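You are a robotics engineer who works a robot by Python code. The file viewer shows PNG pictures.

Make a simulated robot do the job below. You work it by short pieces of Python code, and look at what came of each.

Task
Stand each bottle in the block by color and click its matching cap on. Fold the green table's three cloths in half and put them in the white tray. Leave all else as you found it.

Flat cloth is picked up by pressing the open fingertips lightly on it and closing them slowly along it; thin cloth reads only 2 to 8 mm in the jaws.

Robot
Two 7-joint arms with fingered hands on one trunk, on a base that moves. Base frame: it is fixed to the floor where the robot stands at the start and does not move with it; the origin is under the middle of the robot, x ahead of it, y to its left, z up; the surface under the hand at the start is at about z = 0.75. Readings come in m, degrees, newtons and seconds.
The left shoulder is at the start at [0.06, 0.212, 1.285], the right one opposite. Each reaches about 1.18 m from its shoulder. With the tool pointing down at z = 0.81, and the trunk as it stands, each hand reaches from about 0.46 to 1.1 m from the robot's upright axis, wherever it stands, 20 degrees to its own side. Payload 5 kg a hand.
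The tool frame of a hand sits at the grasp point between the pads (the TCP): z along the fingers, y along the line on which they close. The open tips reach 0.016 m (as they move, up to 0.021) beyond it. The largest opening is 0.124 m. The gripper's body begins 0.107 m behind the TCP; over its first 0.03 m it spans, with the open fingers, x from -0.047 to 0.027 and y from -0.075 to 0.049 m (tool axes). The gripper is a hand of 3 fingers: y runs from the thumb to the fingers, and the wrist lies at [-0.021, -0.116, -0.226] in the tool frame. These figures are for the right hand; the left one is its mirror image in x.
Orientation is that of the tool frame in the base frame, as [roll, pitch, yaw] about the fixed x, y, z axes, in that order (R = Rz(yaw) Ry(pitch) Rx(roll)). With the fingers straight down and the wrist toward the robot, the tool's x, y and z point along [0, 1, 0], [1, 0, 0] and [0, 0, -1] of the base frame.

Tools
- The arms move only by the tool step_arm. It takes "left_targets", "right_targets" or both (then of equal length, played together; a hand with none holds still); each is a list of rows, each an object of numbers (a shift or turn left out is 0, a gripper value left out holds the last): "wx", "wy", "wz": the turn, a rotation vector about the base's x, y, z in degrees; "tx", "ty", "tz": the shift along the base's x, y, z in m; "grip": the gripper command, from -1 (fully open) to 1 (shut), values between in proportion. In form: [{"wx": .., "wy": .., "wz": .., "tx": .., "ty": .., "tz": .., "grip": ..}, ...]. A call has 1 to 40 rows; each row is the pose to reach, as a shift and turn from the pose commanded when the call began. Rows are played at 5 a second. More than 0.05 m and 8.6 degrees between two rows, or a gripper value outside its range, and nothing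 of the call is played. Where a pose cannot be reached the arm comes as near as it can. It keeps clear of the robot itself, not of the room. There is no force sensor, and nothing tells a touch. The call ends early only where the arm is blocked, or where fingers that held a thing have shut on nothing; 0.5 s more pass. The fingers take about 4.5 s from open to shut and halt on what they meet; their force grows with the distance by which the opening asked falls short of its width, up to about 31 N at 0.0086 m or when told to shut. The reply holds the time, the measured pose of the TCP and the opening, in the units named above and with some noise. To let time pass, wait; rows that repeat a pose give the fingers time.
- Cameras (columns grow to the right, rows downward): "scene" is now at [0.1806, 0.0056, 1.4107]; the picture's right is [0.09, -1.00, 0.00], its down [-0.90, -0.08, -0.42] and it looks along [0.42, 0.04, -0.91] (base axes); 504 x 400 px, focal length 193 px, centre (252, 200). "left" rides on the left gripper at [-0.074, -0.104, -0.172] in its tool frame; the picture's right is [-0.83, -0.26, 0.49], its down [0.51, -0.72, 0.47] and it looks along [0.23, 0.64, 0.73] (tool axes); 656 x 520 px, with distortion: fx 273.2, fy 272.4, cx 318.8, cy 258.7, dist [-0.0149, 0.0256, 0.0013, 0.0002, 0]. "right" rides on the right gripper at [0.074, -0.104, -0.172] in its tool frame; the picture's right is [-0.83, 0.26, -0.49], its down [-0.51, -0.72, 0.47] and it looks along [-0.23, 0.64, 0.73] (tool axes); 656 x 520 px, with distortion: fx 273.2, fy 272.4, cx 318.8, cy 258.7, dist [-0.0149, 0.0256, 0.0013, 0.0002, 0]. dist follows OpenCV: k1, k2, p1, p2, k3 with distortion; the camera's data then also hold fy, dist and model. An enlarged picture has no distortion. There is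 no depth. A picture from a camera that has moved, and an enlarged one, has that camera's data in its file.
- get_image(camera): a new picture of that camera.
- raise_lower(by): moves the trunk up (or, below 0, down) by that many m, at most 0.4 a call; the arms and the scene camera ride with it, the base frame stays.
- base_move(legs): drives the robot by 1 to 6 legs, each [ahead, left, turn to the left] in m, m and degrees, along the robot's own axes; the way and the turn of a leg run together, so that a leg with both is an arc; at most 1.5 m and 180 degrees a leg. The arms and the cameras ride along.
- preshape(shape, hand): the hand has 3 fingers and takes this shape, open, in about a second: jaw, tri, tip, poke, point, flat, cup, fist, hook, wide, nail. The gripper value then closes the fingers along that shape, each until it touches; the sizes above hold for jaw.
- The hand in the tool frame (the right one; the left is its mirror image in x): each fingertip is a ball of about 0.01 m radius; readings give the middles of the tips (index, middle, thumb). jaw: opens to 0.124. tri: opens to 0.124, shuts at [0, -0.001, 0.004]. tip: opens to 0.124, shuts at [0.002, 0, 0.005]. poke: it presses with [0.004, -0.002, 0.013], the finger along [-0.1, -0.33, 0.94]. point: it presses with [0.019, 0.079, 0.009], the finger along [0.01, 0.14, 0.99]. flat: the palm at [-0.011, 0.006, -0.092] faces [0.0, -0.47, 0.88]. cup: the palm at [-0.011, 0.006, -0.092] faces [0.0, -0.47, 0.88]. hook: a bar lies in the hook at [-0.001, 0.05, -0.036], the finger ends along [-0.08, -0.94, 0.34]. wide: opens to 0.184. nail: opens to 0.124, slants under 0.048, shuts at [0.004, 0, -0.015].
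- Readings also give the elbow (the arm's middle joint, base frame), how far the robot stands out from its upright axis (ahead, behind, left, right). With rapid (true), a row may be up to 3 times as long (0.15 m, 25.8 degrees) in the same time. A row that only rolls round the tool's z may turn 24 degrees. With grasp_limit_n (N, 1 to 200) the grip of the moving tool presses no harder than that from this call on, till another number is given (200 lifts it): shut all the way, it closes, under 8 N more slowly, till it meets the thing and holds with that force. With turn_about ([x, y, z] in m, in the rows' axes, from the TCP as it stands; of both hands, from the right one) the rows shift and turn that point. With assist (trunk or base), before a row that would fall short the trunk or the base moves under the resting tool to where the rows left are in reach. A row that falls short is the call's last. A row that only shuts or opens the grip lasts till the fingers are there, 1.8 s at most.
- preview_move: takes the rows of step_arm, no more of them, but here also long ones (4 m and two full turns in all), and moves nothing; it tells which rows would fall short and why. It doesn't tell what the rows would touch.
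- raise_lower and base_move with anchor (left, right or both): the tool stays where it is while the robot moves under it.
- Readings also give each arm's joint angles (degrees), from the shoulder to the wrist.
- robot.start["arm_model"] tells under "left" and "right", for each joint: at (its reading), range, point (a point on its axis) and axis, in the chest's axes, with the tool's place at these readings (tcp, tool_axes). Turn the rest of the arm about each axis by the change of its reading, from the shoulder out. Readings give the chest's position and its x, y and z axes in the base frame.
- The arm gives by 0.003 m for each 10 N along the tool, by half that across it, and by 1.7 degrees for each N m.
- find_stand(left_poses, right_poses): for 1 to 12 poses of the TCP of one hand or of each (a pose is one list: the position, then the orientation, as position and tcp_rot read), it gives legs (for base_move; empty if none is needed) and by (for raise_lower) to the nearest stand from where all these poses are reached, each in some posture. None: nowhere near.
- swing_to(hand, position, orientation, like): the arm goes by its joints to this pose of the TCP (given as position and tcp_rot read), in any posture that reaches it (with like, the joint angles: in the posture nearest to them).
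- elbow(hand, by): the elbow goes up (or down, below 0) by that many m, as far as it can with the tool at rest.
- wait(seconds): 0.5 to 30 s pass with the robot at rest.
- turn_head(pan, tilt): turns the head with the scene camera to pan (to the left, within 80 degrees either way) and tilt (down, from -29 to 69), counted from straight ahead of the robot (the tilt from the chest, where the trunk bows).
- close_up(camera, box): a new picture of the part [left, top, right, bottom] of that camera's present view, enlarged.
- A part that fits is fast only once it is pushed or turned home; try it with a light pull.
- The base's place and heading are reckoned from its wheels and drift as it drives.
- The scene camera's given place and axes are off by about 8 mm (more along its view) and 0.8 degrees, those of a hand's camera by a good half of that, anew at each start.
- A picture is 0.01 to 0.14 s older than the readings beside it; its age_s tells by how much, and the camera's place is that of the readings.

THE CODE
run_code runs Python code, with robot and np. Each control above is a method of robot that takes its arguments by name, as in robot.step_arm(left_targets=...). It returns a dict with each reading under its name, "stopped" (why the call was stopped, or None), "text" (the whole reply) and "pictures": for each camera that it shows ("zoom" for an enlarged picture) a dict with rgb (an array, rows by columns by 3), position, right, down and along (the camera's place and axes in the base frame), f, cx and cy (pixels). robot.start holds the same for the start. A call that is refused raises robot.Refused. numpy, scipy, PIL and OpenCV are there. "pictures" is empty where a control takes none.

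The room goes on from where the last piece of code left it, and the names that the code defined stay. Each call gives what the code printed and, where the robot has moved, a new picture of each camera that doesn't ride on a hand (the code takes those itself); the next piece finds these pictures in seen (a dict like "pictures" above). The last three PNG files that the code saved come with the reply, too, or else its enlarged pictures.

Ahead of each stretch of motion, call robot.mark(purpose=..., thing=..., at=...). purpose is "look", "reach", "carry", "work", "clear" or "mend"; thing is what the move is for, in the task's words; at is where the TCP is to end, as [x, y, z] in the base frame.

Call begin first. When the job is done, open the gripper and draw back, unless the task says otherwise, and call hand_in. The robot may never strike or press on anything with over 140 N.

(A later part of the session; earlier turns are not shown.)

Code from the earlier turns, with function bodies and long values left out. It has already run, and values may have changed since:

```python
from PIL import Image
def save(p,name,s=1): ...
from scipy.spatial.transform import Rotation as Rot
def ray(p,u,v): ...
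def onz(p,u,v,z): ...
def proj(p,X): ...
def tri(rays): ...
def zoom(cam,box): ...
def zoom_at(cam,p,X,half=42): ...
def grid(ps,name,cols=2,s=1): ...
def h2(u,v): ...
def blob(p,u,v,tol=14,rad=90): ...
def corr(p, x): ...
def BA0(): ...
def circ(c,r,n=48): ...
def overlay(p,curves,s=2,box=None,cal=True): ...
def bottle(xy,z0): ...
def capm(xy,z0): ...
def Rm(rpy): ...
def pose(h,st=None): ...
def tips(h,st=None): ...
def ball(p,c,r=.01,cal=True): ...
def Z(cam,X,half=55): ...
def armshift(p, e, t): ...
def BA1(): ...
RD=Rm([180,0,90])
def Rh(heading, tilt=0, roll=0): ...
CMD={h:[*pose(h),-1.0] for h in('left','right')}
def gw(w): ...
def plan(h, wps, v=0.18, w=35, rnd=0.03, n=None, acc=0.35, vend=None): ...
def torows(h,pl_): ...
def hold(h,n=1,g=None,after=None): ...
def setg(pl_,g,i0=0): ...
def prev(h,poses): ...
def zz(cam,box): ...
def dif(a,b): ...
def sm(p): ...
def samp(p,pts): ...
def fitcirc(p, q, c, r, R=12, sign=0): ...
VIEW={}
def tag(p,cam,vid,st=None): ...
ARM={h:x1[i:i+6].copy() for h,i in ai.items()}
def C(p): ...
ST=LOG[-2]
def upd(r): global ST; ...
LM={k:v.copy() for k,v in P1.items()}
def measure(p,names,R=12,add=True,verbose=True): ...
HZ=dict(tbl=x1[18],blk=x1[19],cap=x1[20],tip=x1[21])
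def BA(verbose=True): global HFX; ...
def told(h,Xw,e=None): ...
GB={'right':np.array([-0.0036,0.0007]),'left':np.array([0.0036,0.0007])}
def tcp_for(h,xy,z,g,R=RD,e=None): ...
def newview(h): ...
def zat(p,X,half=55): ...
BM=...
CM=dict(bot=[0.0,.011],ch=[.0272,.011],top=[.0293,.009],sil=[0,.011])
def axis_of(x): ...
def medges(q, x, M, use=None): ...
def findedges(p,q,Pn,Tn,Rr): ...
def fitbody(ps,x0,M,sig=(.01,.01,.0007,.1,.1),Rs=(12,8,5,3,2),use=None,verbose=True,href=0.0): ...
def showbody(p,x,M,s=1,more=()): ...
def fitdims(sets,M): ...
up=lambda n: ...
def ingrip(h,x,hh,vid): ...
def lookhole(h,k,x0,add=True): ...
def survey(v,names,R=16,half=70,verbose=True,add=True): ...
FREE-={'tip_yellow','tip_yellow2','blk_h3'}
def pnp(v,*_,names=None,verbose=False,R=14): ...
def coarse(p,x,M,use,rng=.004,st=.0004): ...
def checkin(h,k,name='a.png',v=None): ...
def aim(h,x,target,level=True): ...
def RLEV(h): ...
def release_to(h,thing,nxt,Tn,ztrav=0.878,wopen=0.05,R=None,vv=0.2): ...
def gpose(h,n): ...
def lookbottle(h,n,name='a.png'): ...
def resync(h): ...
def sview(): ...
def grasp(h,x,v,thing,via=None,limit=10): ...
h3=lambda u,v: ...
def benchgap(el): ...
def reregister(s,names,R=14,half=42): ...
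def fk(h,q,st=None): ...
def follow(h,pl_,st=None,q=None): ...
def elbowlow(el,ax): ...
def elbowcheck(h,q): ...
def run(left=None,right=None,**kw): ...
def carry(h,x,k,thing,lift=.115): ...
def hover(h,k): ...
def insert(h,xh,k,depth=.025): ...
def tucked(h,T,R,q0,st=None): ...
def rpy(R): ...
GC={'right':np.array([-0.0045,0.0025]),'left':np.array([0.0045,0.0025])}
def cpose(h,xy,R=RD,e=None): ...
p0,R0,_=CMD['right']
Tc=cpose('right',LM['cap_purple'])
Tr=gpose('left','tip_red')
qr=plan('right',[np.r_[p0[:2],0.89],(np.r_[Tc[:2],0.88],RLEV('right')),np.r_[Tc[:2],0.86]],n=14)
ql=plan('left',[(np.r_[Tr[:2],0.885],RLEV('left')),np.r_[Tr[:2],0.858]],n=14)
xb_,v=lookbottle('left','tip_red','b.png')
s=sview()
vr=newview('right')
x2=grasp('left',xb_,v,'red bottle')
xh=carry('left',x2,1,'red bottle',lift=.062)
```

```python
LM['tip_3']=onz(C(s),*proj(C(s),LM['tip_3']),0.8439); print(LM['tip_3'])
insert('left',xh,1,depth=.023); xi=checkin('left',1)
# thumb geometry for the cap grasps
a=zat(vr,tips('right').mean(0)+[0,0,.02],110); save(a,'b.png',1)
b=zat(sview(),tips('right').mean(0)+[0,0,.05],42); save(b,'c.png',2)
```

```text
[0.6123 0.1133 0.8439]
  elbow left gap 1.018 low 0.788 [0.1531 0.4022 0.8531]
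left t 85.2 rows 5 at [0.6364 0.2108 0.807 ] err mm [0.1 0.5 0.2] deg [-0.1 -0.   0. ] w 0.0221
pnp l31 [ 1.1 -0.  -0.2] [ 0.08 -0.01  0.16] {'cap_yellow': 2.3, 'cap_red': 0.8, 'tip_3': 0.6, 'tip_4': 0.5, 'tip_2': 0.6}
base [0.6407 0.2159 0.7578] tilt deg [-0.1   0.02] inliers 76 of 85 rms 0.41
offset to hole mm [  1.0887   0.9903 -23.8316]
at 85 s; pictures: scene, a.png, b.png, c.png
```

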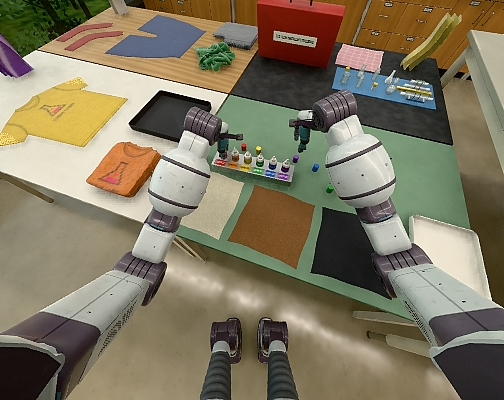

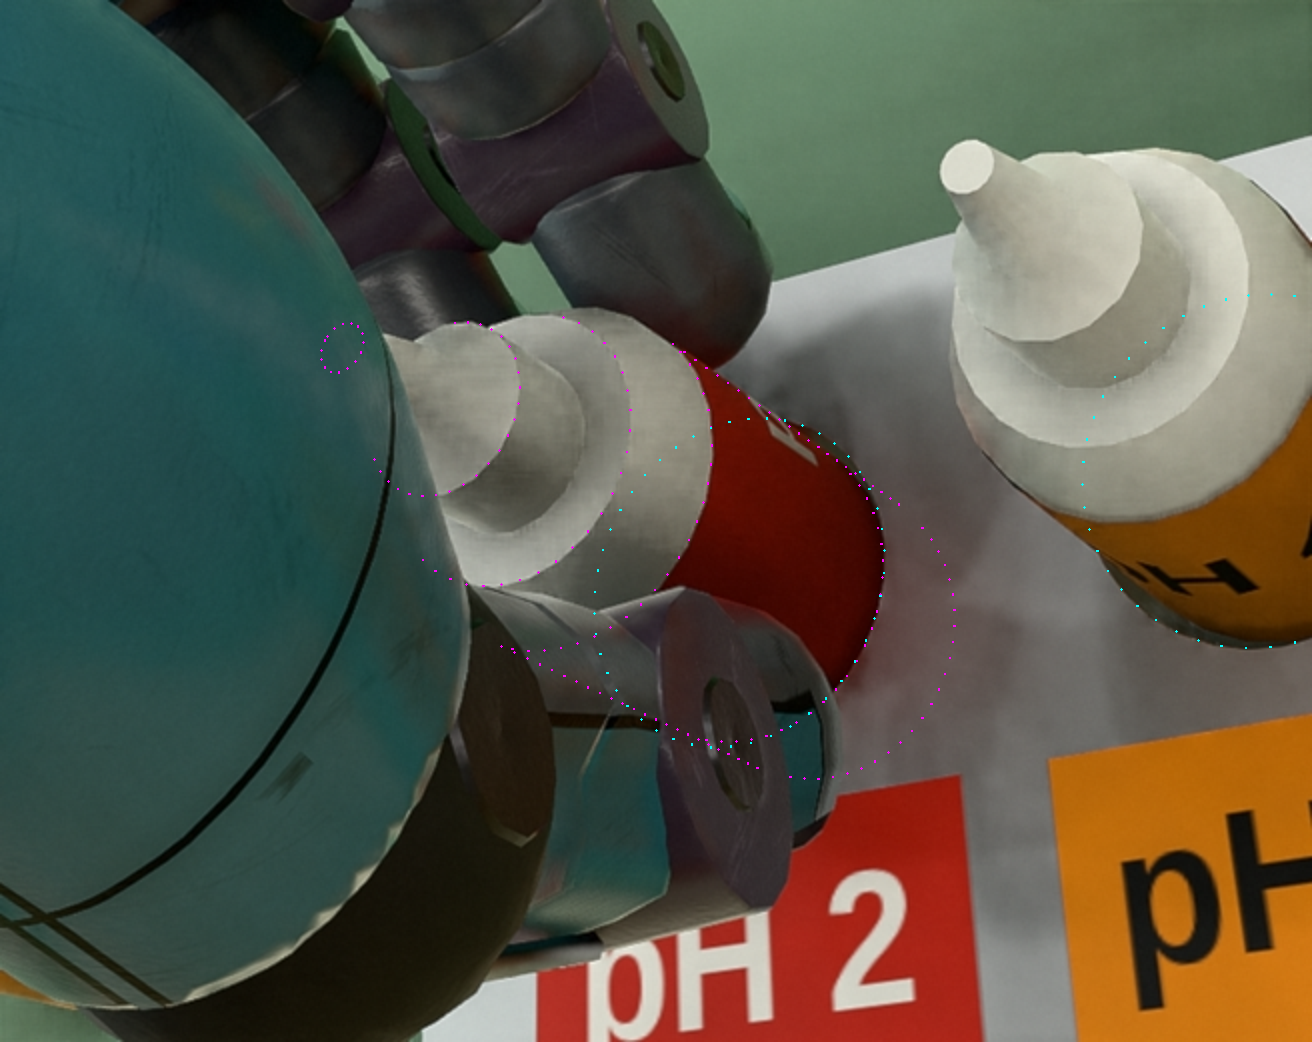

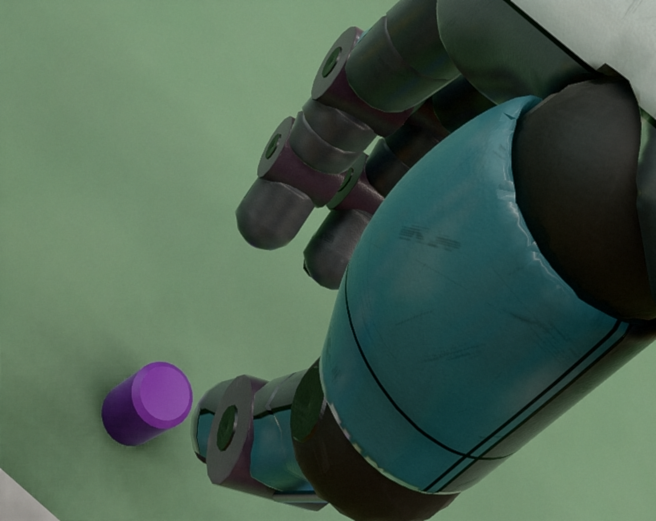

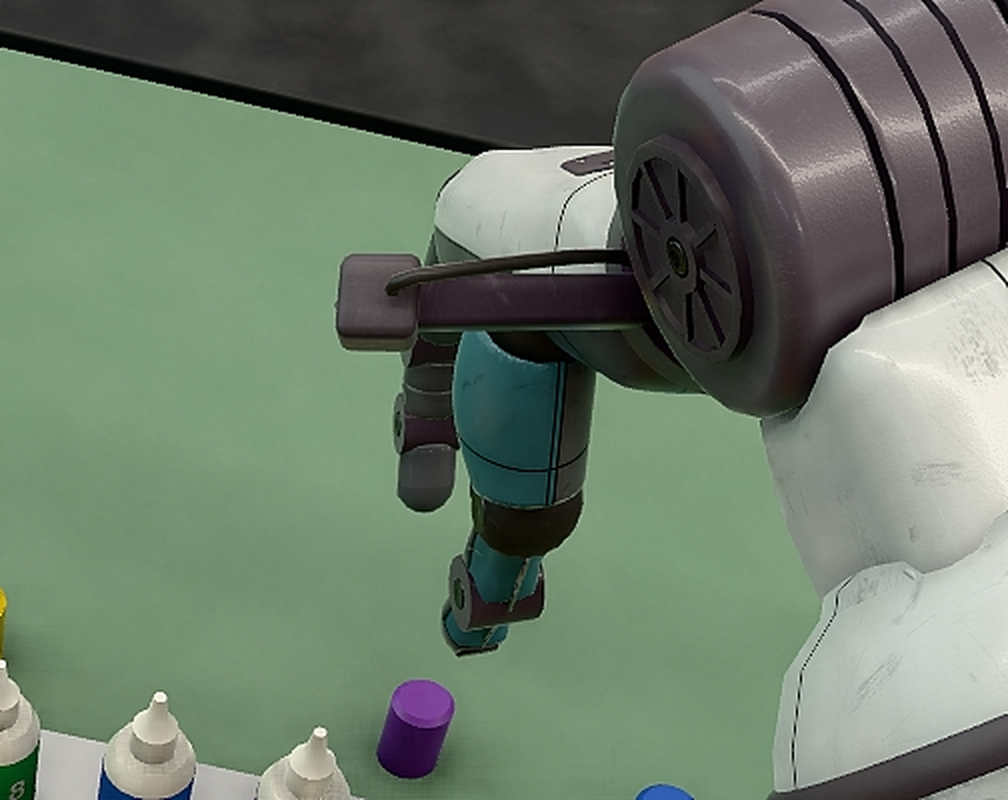

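```python
t,R=pose('right'); t=t+ARM['right'][:3]
for n,(pa,pb) in dict(distal=((227,425),(458,594)),mid=((308,402),(478,512)),idx=((272,145),(399,422))).items():
    Y,e=tri([ray(C(a),*pa),ray(C(b),*h2(*pb))]); print(n,R.T@(Y-t),e)
print(ST['right_fingertips'])
# outline of the thumb's back, taken on the plane x=0 of the tool
for uv in [(330,505),(400,515),(455,495),(560,410),(650,345)]:
    o,d=ray(C(a),*uv); o=R.T@(o-t); d=R.T@d; print(uv,o-d*(o[0]-0.0)/d[0], o-d*(o[0]+0.012)/d[0])
print(LM['blk_fr'],LM['cap_purple'])
```

```text
distal [ 0.0098 -0.0387 -0.0153] [6.127930871569063e-05, 6.127930871567907e-05]
mid [ 0.0146 -0.047  -0.0577] [5.3260434431734376e-05, 5.326043443188699e-05]
idx [ 0.018   0.0447 -0.0063] [0.00044325140422519805, 0.0004432514042252511]
[[0.009, 0.0296, 0.005], [-0.0166, 0.03, 0.0049], [-0.0003, -0.0313, 0.0032]]
(330, 505) [ 0.     -0.0565 -0.047 ] [-0.012  -0.0485 -0.0269]
(400, 515) [ 0.     -0.0612 -0.0674] [-0.012  -0.0539 -0.0506]
(455, 495) [ 0.     -0.0601 -0.0795] [-0.012  -0.0526 -0.0646]
(560, 410) [ 0.     -0.0519 -0.0982] [-0.012  -0.0431 -0.0864]
(650, 345) [ 0.     -0.0469 -0.1121] [-0.012  -0.0373 -0.1026]
[ 0.5906 -0.078   0.7816] [ 0.6419 -0.0911  0.7778]
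at 85 s; pictures: none, as the robot has not moved
```

```python
def RH(h,heading=0,tilt=0,roll=0): return Rot.from_rotvec(-ARM[h][3:]).as_matrix()@Rh(heading,tilt,roll)
EL={'left':np.array([.001,.0002,.0002,0,0,0]),'right':np.array([.0003,-.0003,-.0006,0,0,0])}
def cpose(h,xy,hd=0,e=None): return tcp_for(h,xy,HZ['tbl']+0.0228,GC[h],Rh(hd),ARM[h]+EL[h] if e is None else e)
GC['left']=np.array([0.0042,0.002])
p0,R0,_=CMD['left']; To=cpose('left',LM['cap_orange']); Tc=cpose('right',LM['cap_purple'],25)
robot.mark(purpose='clear',thing='red bottle',at=[p0[0],p0[1],0.88])
run(left=hold('left',1,gw(.048)),quiet=True)
robot.mark(purpose='reach',thing='purple cap',at=Tc.tolist())
ql=plan('left',[np.r_[p0[:2],0.885],(np.r_[To[:2],0.878],RH('left')),np.r_[To[:2],0.80]],n=13); setg(ql,gw(.04),6)
qr=plan('right',[(np.r_[Tc[:2],0.83],RH('right',25)),np.r_[Tc[:2],0.802]],n=13)
run(left=ql,right=qr)
def lookcap(h,n,name='a.png'):
    v=newview(h); pnp(v,names=FREE-{n}); a=zat(v,LM[n]-[0,0,.012],55)
    x=coarse(a,up(n),CM,None,rng=.003); x=fitbody([a],x,CM,sig=(.003,.003,.0003,.005,.005),Rs=(4,3,2))
    print('vs map mm',(x[:2]-LM[n][:2])*1000)
    Image.fromarray(showbody(a,x,CM,1)).save(name); return x,v
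xc,v=lookcap('right','cap_purple'); save(v,'r.png',1)
```

```text
elbow left gap 1.018 low 0.789 [0.1436 0.4542 0.8622]
  elbow right gap 0.330 low 0.818 [ 0.1519 -0.3251  0.9031]
left t 89.7 rows 13 at [0.6544 0.3173 0.7993] err mm [ 0.1  0.3 -0.7] deg [ 0.2 -0.2 -0. ] w 0.0401
right t 89.7 rows 13 at [ 0.6391 -0.0878  0.8019] err mm [ 0.3 -0.2 -0.1] deg [-0.1 -0.2 -0.2] w 0.0408
pnp r32 [ 0.1 -1.3 -0.9] [-0.05 -0.01  0.01] {'cap_blue': 0.2, 'tip_6': 0.2, 'cap_yellow': 1.0, 'tip_5': 0.3, 'tip_3': 0.5, 'cap_red': 1.0, 'tip_4': 0.5}
base [ 0.6419 -0.0912  0.7488] tilt deg [-0.05 -0.01] inliers 72 of 79 rms 0.32
vs map mm [-0.0574 -0.0818]
at 90 s; pictures: scene, a.png, r.png
```

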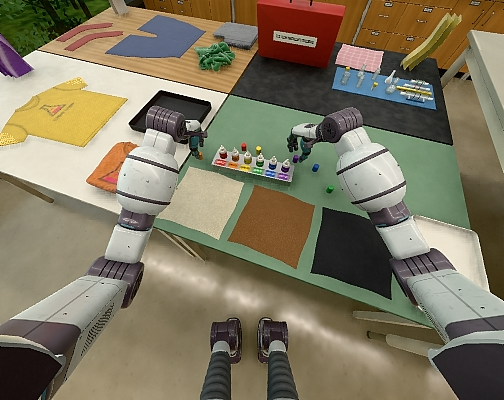

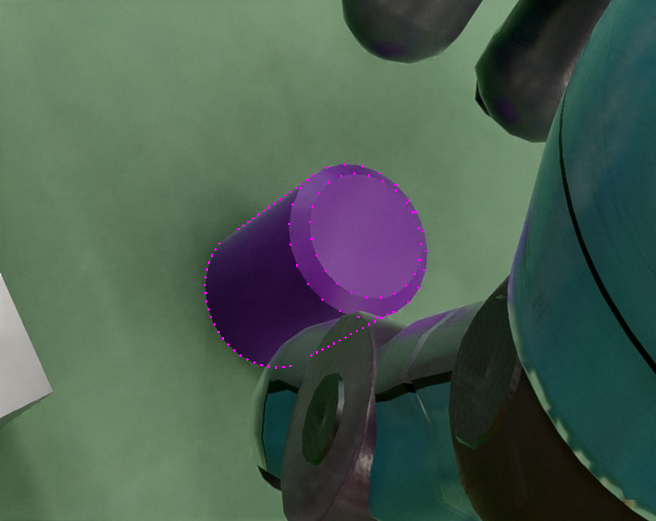

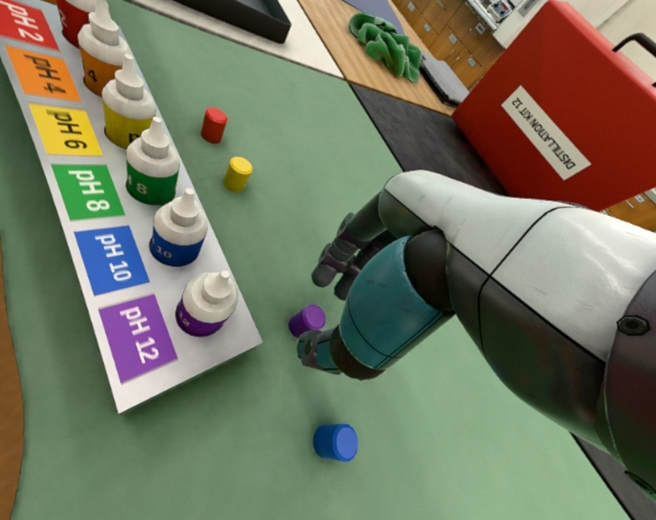

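```python
def graspcap(h,x,v,thing,hd=0,limit=22):
    e=ARM[h]+VIEW[v['vid']]['e']; R=RH(h,hd); T=cpose(h,x,hd,e)
    robot.mark(purpose='reach',thing=thing,at=T.tolist())
    q=plan(h,[(np.r_[T[:2],CMD[h][0][2]-.008],R),(T,R)],v=0.06,rnd=0.004); run(**{h:q})
    run(**{h:hold(h,1,1.0)},grasp_limit_n=limit)
    v=newview(h); pnp(v); a=zat(v,x[:3]+[0,0,.018],55)
    x2=coarse(a,x,CM,None,rng=.003); x2=fitbody([a],x2,CM,sig=(.005,.005,.001,.15,.15),Rs=(8,6,4,3,2))
    print('in grip',ingrip(h,x2,.018,v['vid']),ST[h+'_fingertips'])
    Image.fromarray(showbody(a,x2,CM,2)).save('a.png'); return x2
FREE.discard('cap_purple')
x2=graspcap('right',xc,v,'purple cap',25)
```

```text
elbow right gap 0.331 low 0.821 [ 0.1443 -0.3209  0.8971]
right t 90.8 rows 3 at [ 0.6394 -0.0863  0.7743] err mm [0.5 0.4 0.3] deg [-0.2 -0.1  0.2] w 0.0408
right t 92.9 rows 1 at [ 0.6392 -0.0865  0.7743] err mm [0.3 0.2 0.3] deg [-0.2 -0.1  0.2] w 0.0109
pnp r33 [-0.1 -1.2 -0.8] [-0.04  0.02  0.03] {'tip_6': 0.1, 'cap_yellow': 1.4, 'tip_5': 0.3, 'cap_red': 0.8, 'cap_blue': 0.2, 'tip_4': 0.5}
base [ 0.6419 -0.0911  0.7489] tilt deg [0.47 0.22] inliers 49 of 60 rms 0.46
in grip [-0.0046  0.0028  0.0048] [[0.0089, 0.0116, 0.0048], [-0.015, 0.0142, 0.0053], [0.0009, -0.0176, 0.003]]
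at 93 s; pictures: scene, a.png
```

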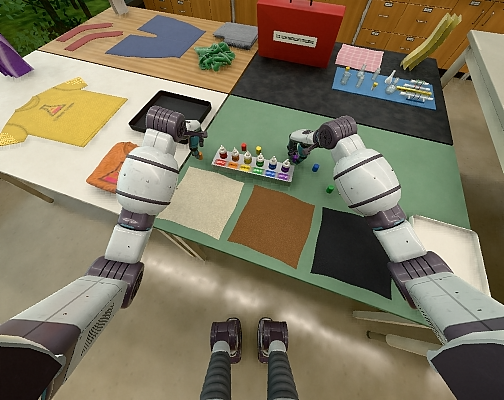

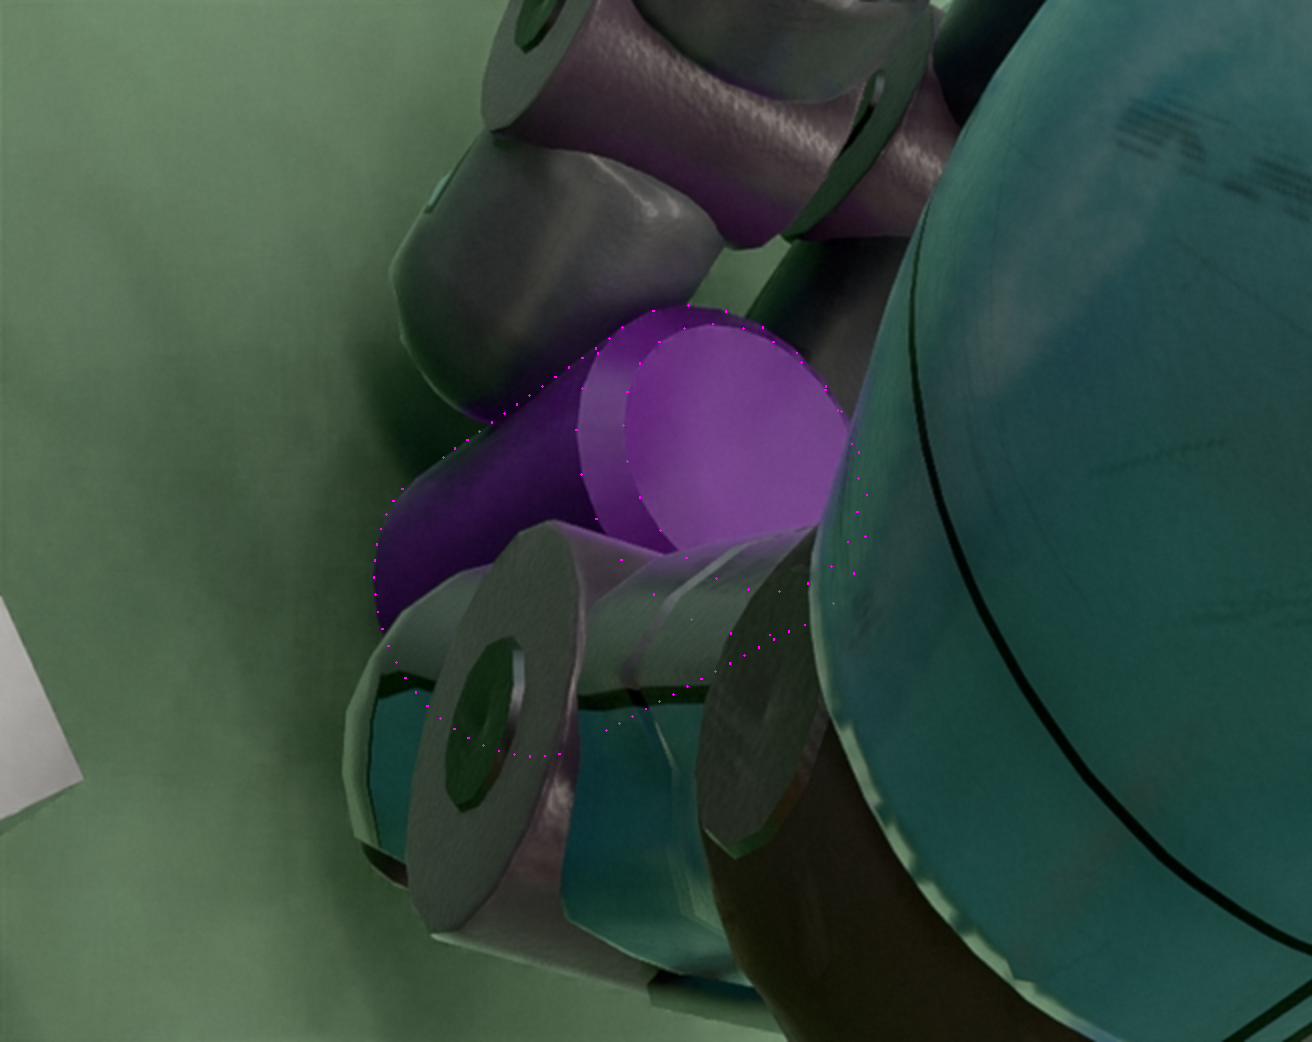

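```python
def aim(h,x,target,level=True,dyaw=0):
    e=ARM[h][:3]; t,R=pose(h)
    a=axis_of(x); c=np.cross(a,[0,0,1.]); Rd=Rot.from_rotvec(c).as_matrix() if level else np.eye(3)
    Rd=Rot.from_euler('z',dyaw,degrees=True).as_matrix()@Rd
    return np.array(target)+Rd@(t+e-x[:3])-e, Rd@R
def hovercap(h,k,x0=None):
    X=LM['tip_%d'%k]; v=newview(h); pnp(v,names=FREE-{'tip_%d'%k}); a=zat(v,X+[0,0,-.002],65)
    x=coarse(a,np.r_[X+[0,0,.004],0,0] if x0 is None else x0,CM,None,rng=.003); x=fitbody([a],x,CM,sig=(.005,.005,.0012,.06,.06),Rs=(6,4,3,2))
    U=['l1','sh','nk','sil']; xb=coarse(a,np.r_[X-[0,0,.0853],0,0],BM,U,rng=.002); xb=fitbody([a],xb,BM,sig=(.002,.002,.0003,.005,.005),use=U,Rs=(4,3,2))
    print('in grip',ingrip(h,x,.018,a['vid']),'cap to tip mm',(x[:3]-X)*1000,'bottle seen vs map',(xb[:2]-X[:2])*1000)
    Image.fromarray(showbody(a,x,CM,2,[(medges(C(a),xb,BM,U)[0],(0,255,255))])).save('a.png')
    return x,xb
def carrycap(h,x,k,thing,dyaw=0,ztop=.893):
    X=LM['tip_%d'%k]; Tp,Rp=aim(h,x,X+[0,0,.004],dyaw=dyaw); p0,R0,_=CMD[h]
    robot.mark(purpose='carry',thing=thing,at=(Tp-[0,0,.025]).tolist())
    q=plan(h,[(np.r_[p0[:2],ztop+.005],R0),(np.r_[Tp[:2],ztop],Rp),(Tp,Rp)],v=0.16,rnd=0.03)
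    run(**{h:q}); return hovercap(h,k)
xh,xbt=carrycap('right',x2,6,'purple cap',dyaw=-25)
```

```text
elbow right gap 0.331 low 0.804 [ 0.143  -0.2811  0.8769]
right t 95.6 rows 11 at [ 0.5704 -0.0308  0.8738] err mm [ 0.3 -0.3  0.5] deg [-0.2  0.   0. ] w 0.0116
pnp r34 [ 0.3 -0.4 -0.6] [-0.01  0.05 -0.02] {'cap_blue': 0.3, 'cap_yellow': 0.7, 'cap_red': 1.0, 'tip_4': 0.1, 'tip_3': 0.4, 'tip_5': 0.1, 'cap_green': 0.1, 'tip_2': 0.1}
base [ 0.5722 -0.036   0.8481] tilt deg [ 0.81 -0.97] inliers 61 of 70 rms 0.41
base [ 0.5706 -0.0364  0.7587] tilt deg [ 0.08 -0.03] inliers 74 of 90 rms 0.41
in grip [-0.0052  0.0033  0.0051] cap to tip mm [1.4481 0.4179 4.1327] bottle seen vs map [-0.2082  0.0989]
at 96 s; pictures: scene, a.png
```

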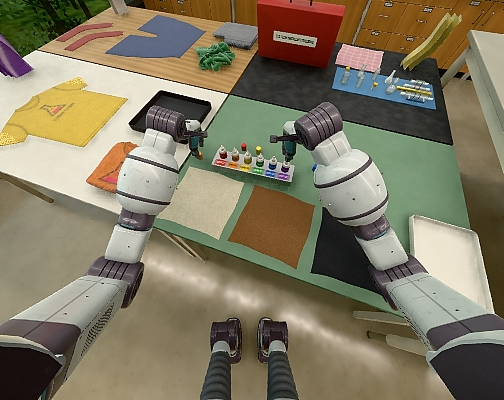

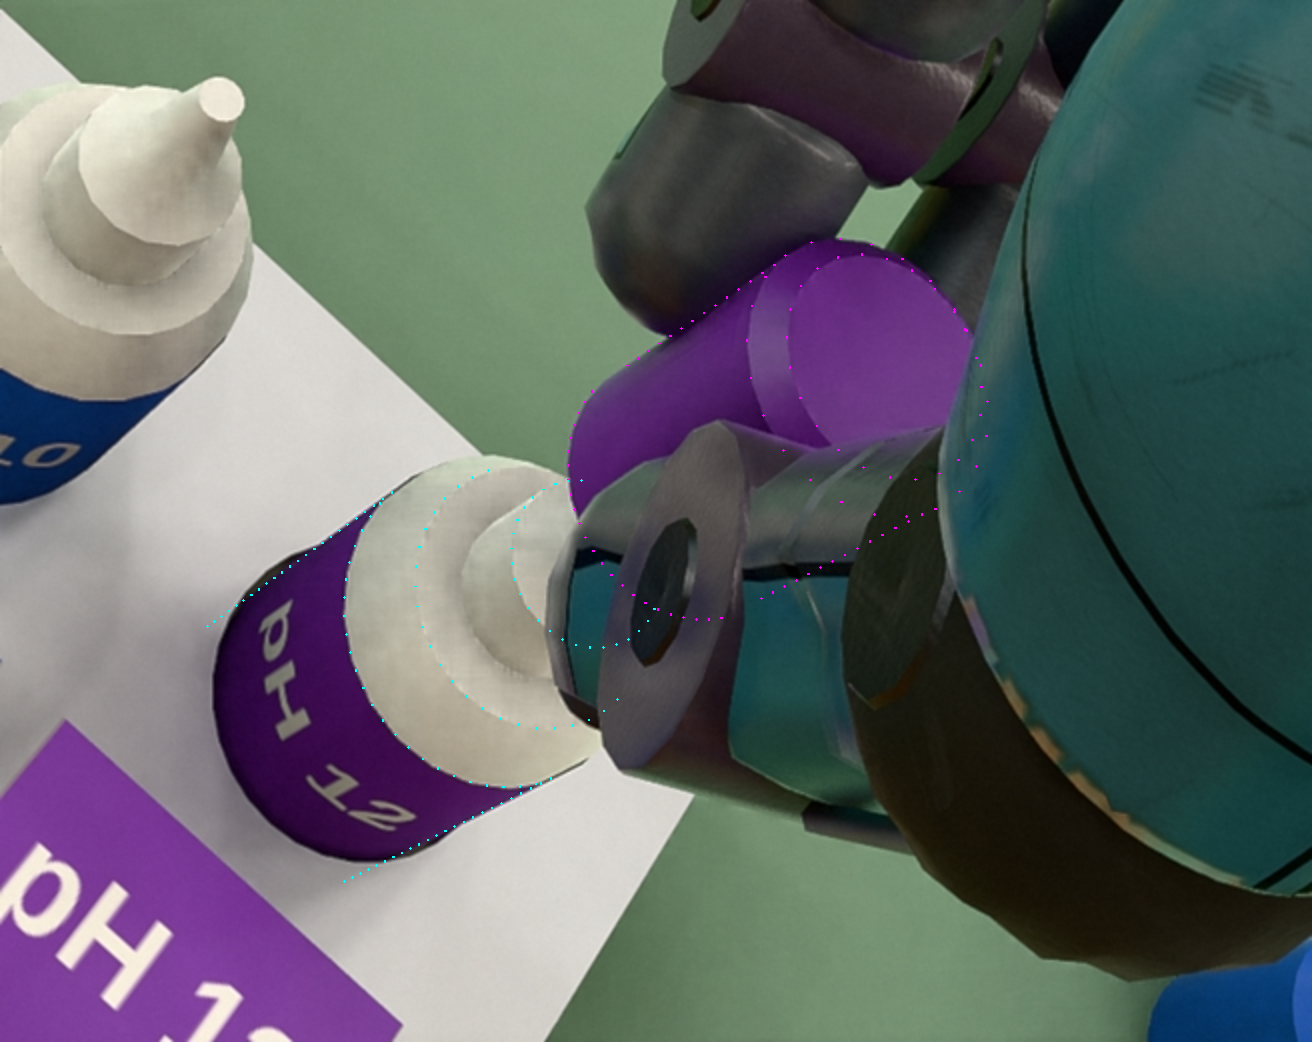

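```python
def capstate(h,k,x0,name='a.png'):
    X=LM['tip_%d'%k]; v=newview(h); pnp(v,names=FREE-{'tip_%d'%k}); a=zat(v,X+[0,0,-.015],55)
    x=coarse(a,x0,CM,None,rng=.003); x=fitbody([a],x,CM,sig=(.002,.002,.003,.04,.04),Rs=(6,4,3,2))
    U=['l1','sh','sil']; xb0=np.r_[x[:2],X[2]-.0853+max(0,x[2]-(X[2]-.0218))*0,0,0]
    print('cap bottom vs tip mm',(x[:3]-X)*1000,'in grip',ingrip(h,x,.018,a['vid']))
    Image.fromarray(showbody(a,x,CM,2,[(medges(C(a),np.r_[X-[0,0,.0853],0,0],BM,U)[0],(0,255,255))])).save(name)
    return x,a
def presscap(h,xh,k,thing,over=.004,xy=None):
    X=LM['tip_%d'%k].copy()
    if xy is not None: X[:2]=xy
    T1,R1=aim(h,xh,X+[0,0,-.002]); T2=T1-[0,0,.0198]; T3=T2-[0,0,over]
    robot.mark(purpose='work',thing=thing,at=T2.tolist())
    q=[[T1+[0,0,.002],R1,None]]+[[T1-[0,0,d],R1,None] for d in (.004,.009,.013,.016,.0185)]
    n=max(2,int(round((over+.0013)/.002))); q+=[[T1-[0,0,.0185+(over+.0013)*(i+1)/n],R1,None] for i in range(n)]
    run(**{h:q}); return T2
Tseat=presscap('right',xh,6,'purple cap')
xs,a1=capstate('right',6,np.r_[LM['tip_6']-[0,0,.021],0,0])
print(ST['right_fingertips'])
b=zat(sview(),LM['tip_6']-[0,0,.02],42); save(b,'b.png',2)
```

```text
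elbow right gap 0.361 low 0.798 [ 0.1268 -0.2835  0.8712]
right t 97.9 rows 9 at [ 0.5686 -0.0308  0.8458] err mm [-0.   0.   2.1] deg [0.2 0.  0. ] w 0.0129
pnp r35 [ 0.1 -0.2 -0.6] [-0.02  0.06 -0.01] {'cap_blue': 1.0, 'cap_yellow': 1.1, 'tip_4': 0.1, 'tip_3': 0.3, 'cap_red': 1.1, 'tip_5': 0.1, 'cap_green': 0.3, 'tip_2': 0.2}
base [ 0.5692 -0.0345  0.8234] tilt deg [ 0.28 -0.88] inliers 48 of 61 rms 0.45
cap bottom vs tip mm [ -1.5836   1.9183 -20.5105] in grip [-0.0036  0.0019  0.0002]
[[0.0094, 0.0122, 0.0039], [-0.0159, 0.0127, 0.0041], [0.0001, -0.0174, 0.0027]]
at 98 s; pictures: scene, a.png, b.png
```

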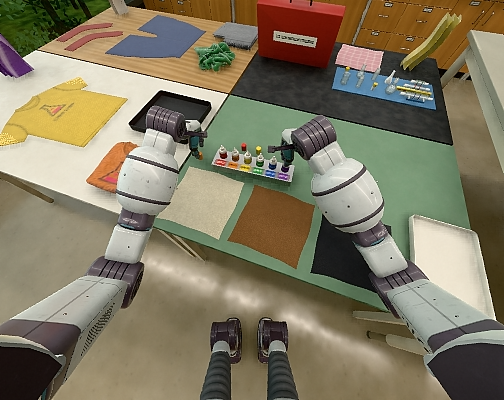

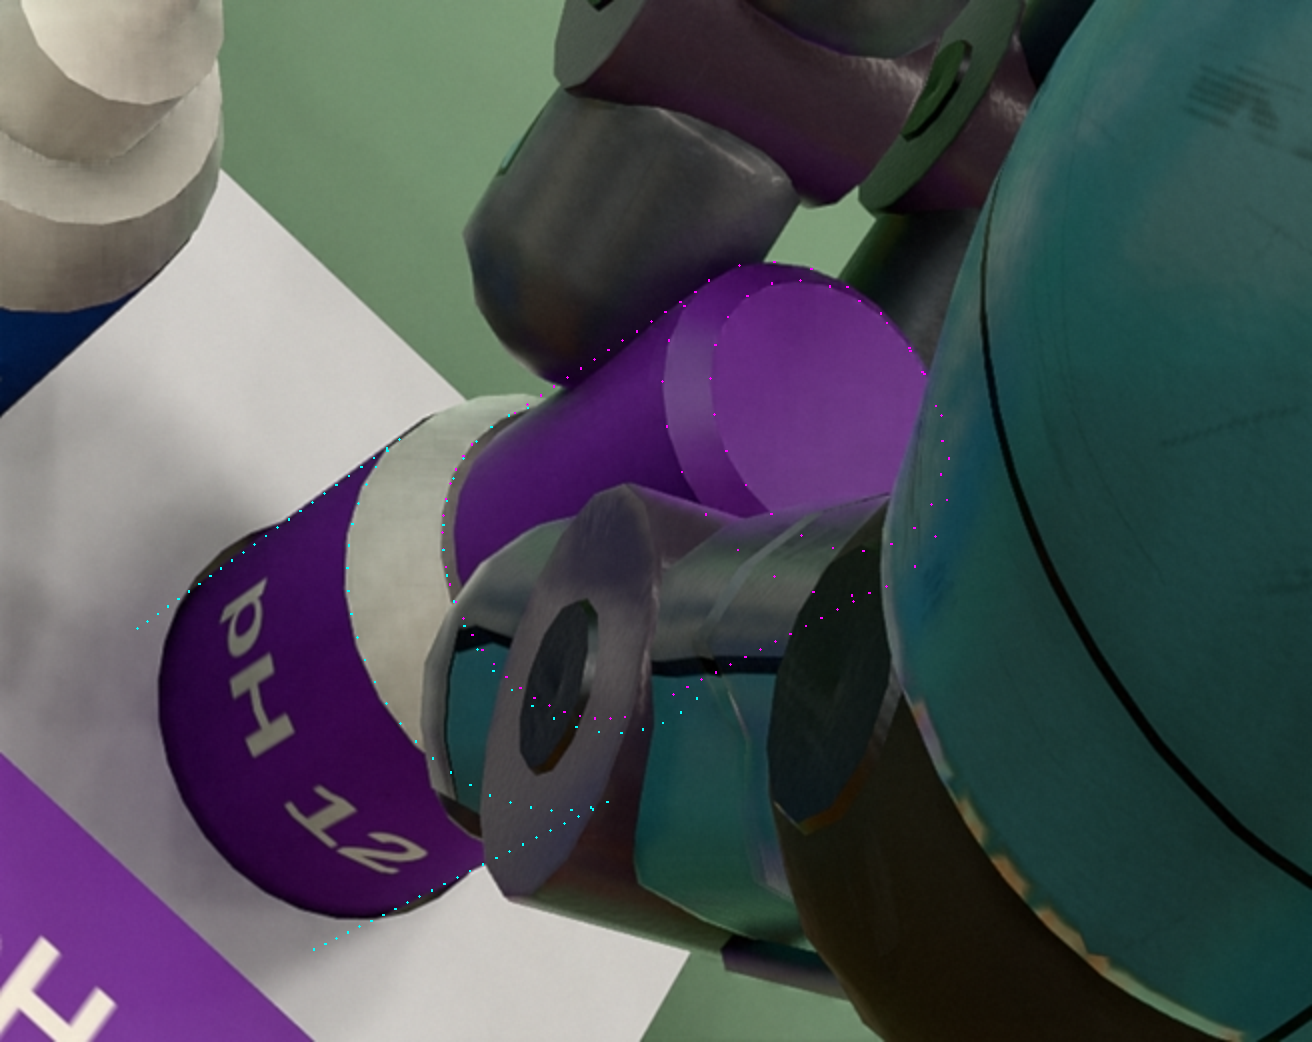

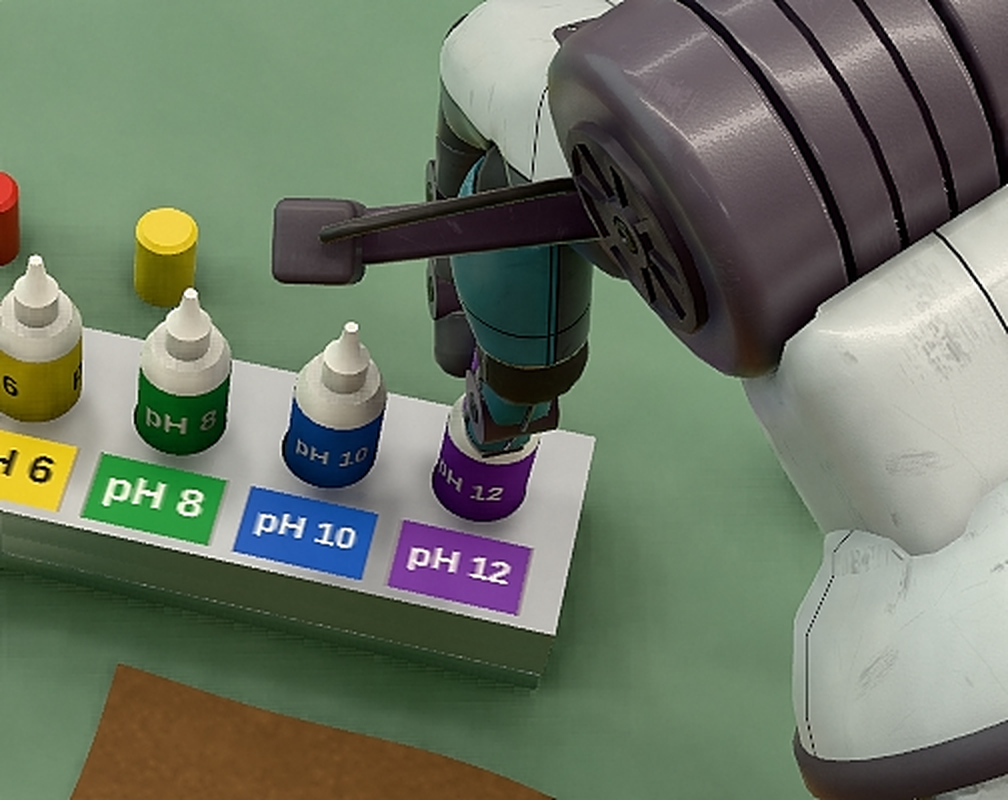

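```python
def bottlez(h,k,dz,name='a.png'):
    X=LM['tip_%d'%k]; v=newview(h); pnp(v,names=FREE-{'tip_%d'%k}); a=zat(v,X+[0,0,-.015],55); q=C(a)
    sc=[]
    for z in np.arange(-.003,.012,.0005):
        x=np.r_[X-[0,0,.0853-z],0,0]; Pn,Tn,_=medges(q,x,BM,['l1']); uv=proj(q,Pn); t=proj(q,Pn+Tn*1e-4)-uv; n=np.stack([t[:,1],-t[:,0]],1); n/=np.linalg.norm(n,axis=1)[:,None]
        sc.append((np.sqrt(np.linalg.norm(samp(a,uv+3*n)-samp(a,uv-3*n),axis=-1)).mean(),z))
    z=max(sc)[1]; print('bottle raised by mm',round(z*1000,1))
    Image.fromarray(overlay(a,[(medges(q,np.r_[X-[0,0,.0853],0,0],BM,['l1','sh'])[0],(0,255,255)),medges(q,np.r_[X-[0,0,.0853-z],0,0],BM,['l1','sh'])[0]],2)).save(name)
    return z
def pull(h,k,thing,Tseat,by=.005):
    robot.mark(purpose='work',thing=thing,at=(Tseat+[0,0,by]).tolist())
    run(**{h:plan(h,[Tseat+[0,0,by]],n=3)})
    return bottlez(h,k,by)
z=pull('right',6,'purple cap',Tseat)
```

```text
elbow right gap 0.362 low 0.798 [ 0.1309 -0.2825  0.8725]
right t 98.9 rows 3 at [ 0.5683 -0.0307  0.8529] err mm [-0.3  0.1  0.2] deg [0.2 0.1 0. ] w 0.0126
pnp r36 [ 0.  -0.3 -0.6] [-0.03  0.05 -0.01] {'cap_blue': 0.4, 'cap_yellow': 1.1, 'tip_4': 0.1, 'tip_3': 0.4, 'cap_red': 1.0, 'tip_5': 0.2, 'cap_green': 0.2, 'tip_2': 0.2}
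bottle raised by mm -0.5
at 99 s; pictures: scene, a.png
```

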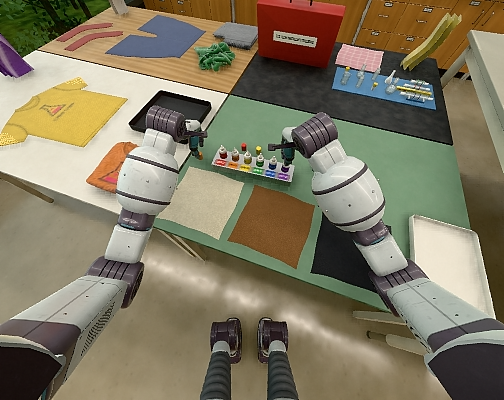

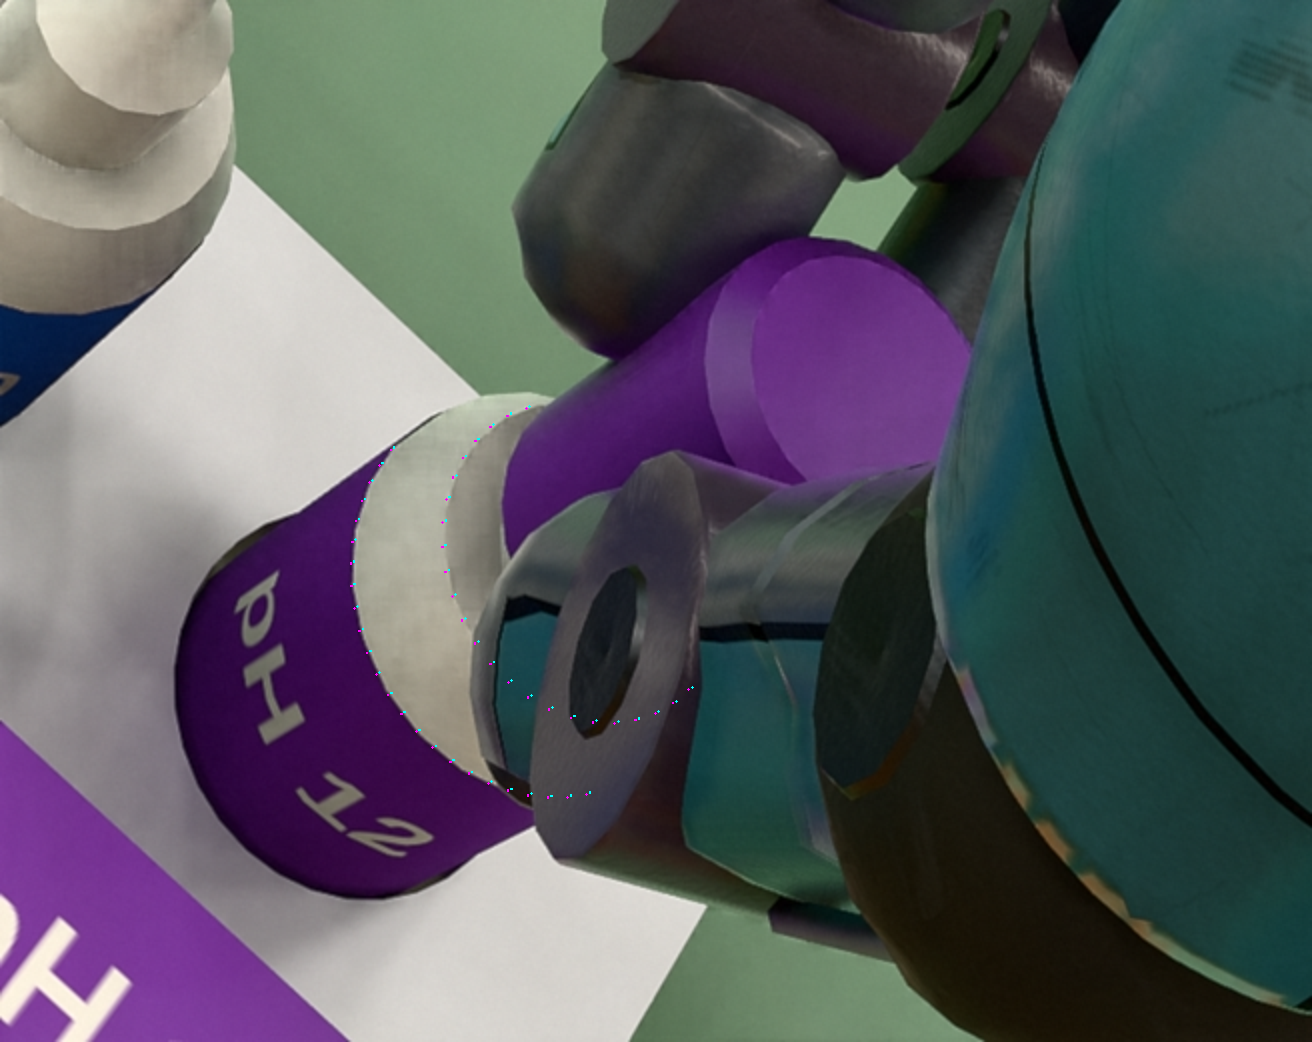

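```python
robot.mark(purpose='work',thing='purple cap',at=Tseat.tolist())
Rr=CMD['right'][1]
ds=[.013,.021,.025,.022,.015,.008,.003,-.001,-.004,-.006,-.008,-.0095]
run(right=[[Tseat+[0,0,d],Rr,1.0] for d in ds],grasp_limit_n=31)
print(ST['right_fingertips'],'below nominal seat mm',(Tseat[2]-ST['right_position'][2])*1000)
xs,a1=capstate('right',6,np.r_[LM['tip_6']-[0,0,.0235],0,0])
```

```text
elbow right gap 0.361 low 0.796 [ 0.1239 -0.2827  0.8696]
right t 101.4 rows 12 at [ 0.569  -0.0307  0.8447] err mm [0.4 0.1 6.5] deg [ 0.3 -0.2  0. ] w 0.0105
[[0.0071, 0.0125, 0.004], [-0.0159, 0.0127, 0.0041], [0.0001, -0.0174, 0.0027]] below nominal seat mm 3.0318120260635073
pnp r37 [ 0.  -0.1 -0.7] [-0.04 -0.   -0.02] {'cap_blue': 0.4, 'cap_yellow': 0.6, 'tip_4': 0.1, 'tip_3': 0.3, 'tip_5': 0.2, 'cap_green': 0.3, 'tip_2': 0.4}
base [ 0.5692 -0.0351  0.8225] tilt deg [ 0.32 -1.36] inliers 51 of 59 rms 0.38
cap bottom vs tip mm [ -1.5598   1.3493 -21.4008] in grip [-0.0045  0.0021 -0.0045]
at 101 s; pictures: scene, a.png
```

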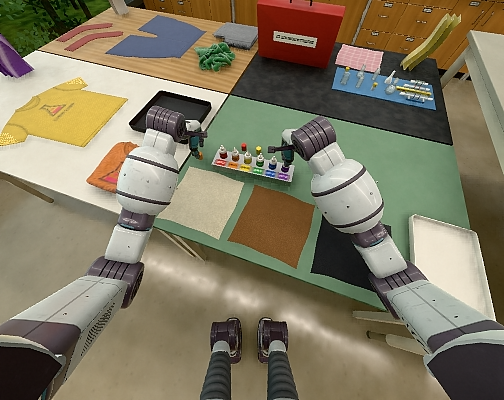

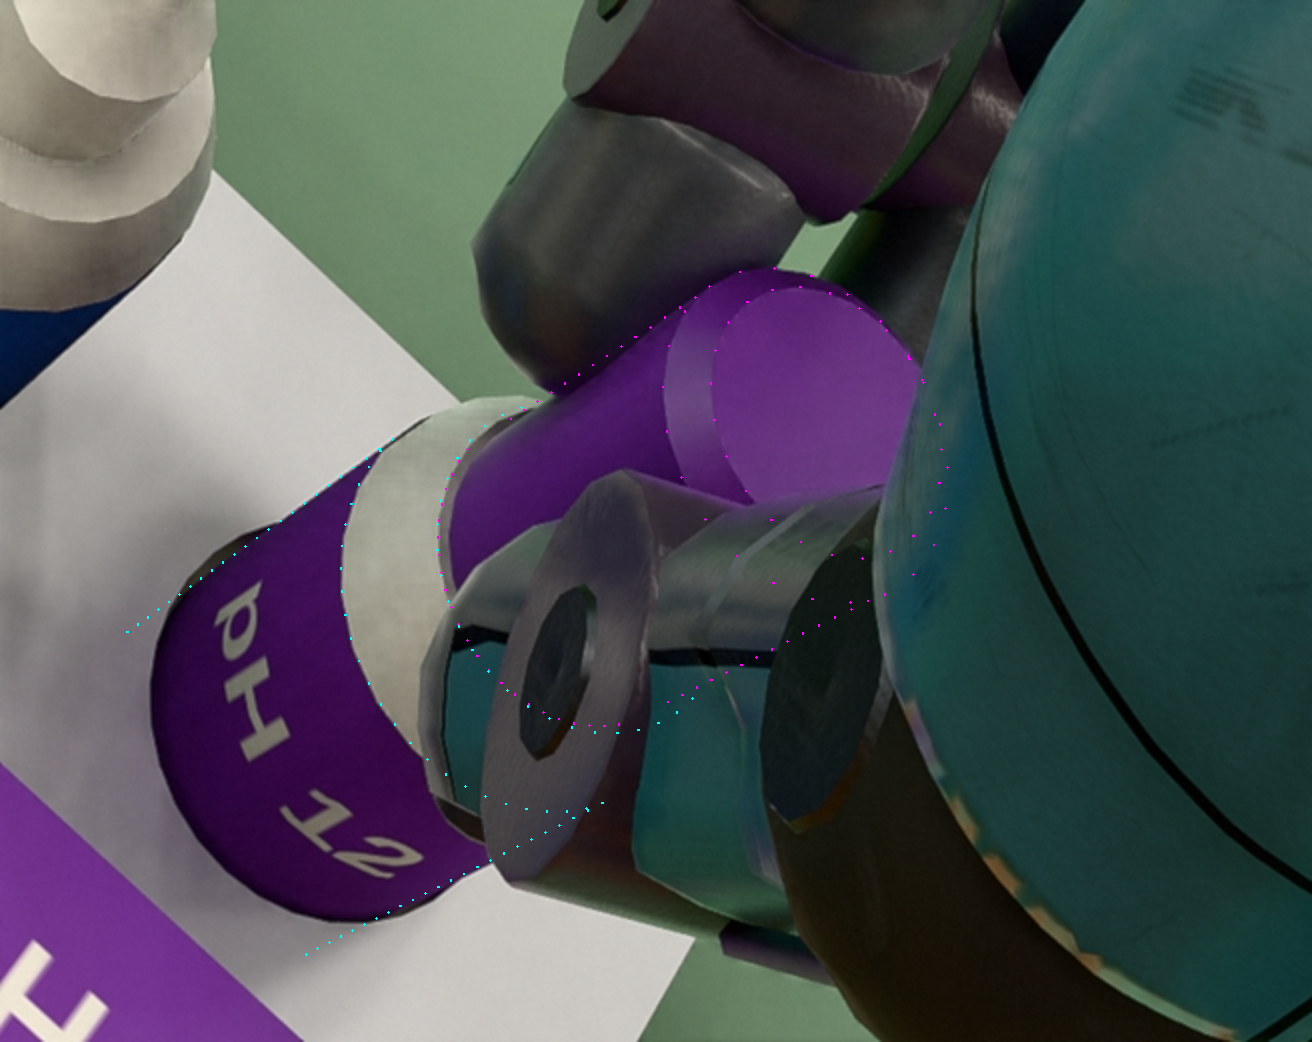

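```python
z=pull('right',6,'purple cap',Tseat,by=.004)
```

```text
elbow right gap 0.363 low 0.797 [ 0.1295 -0.2809  0.8719]
right t 102.4 rows 3 at [ 0.5686 -0.0306  0.8515] err mm [-0.   0.2 -0.2] deg [0.3 0.1 0. ] w 0.0105
pnp r38 [ 0.1 -0.3 -0.7] [-0.02  0.06 -0.  ] {'cap_blue': 1.0, 'cap_yellow': 1.0, 'tip_4': 0.1, 'tip_3': 0.4, 'cap_red': 1.0, 'tip_5': 0.2, 'cap_green': 0.3, 'tip_2': 0.3}
bottle raised by mm 5.5
at 102 s; pictures: scene, a.png
```

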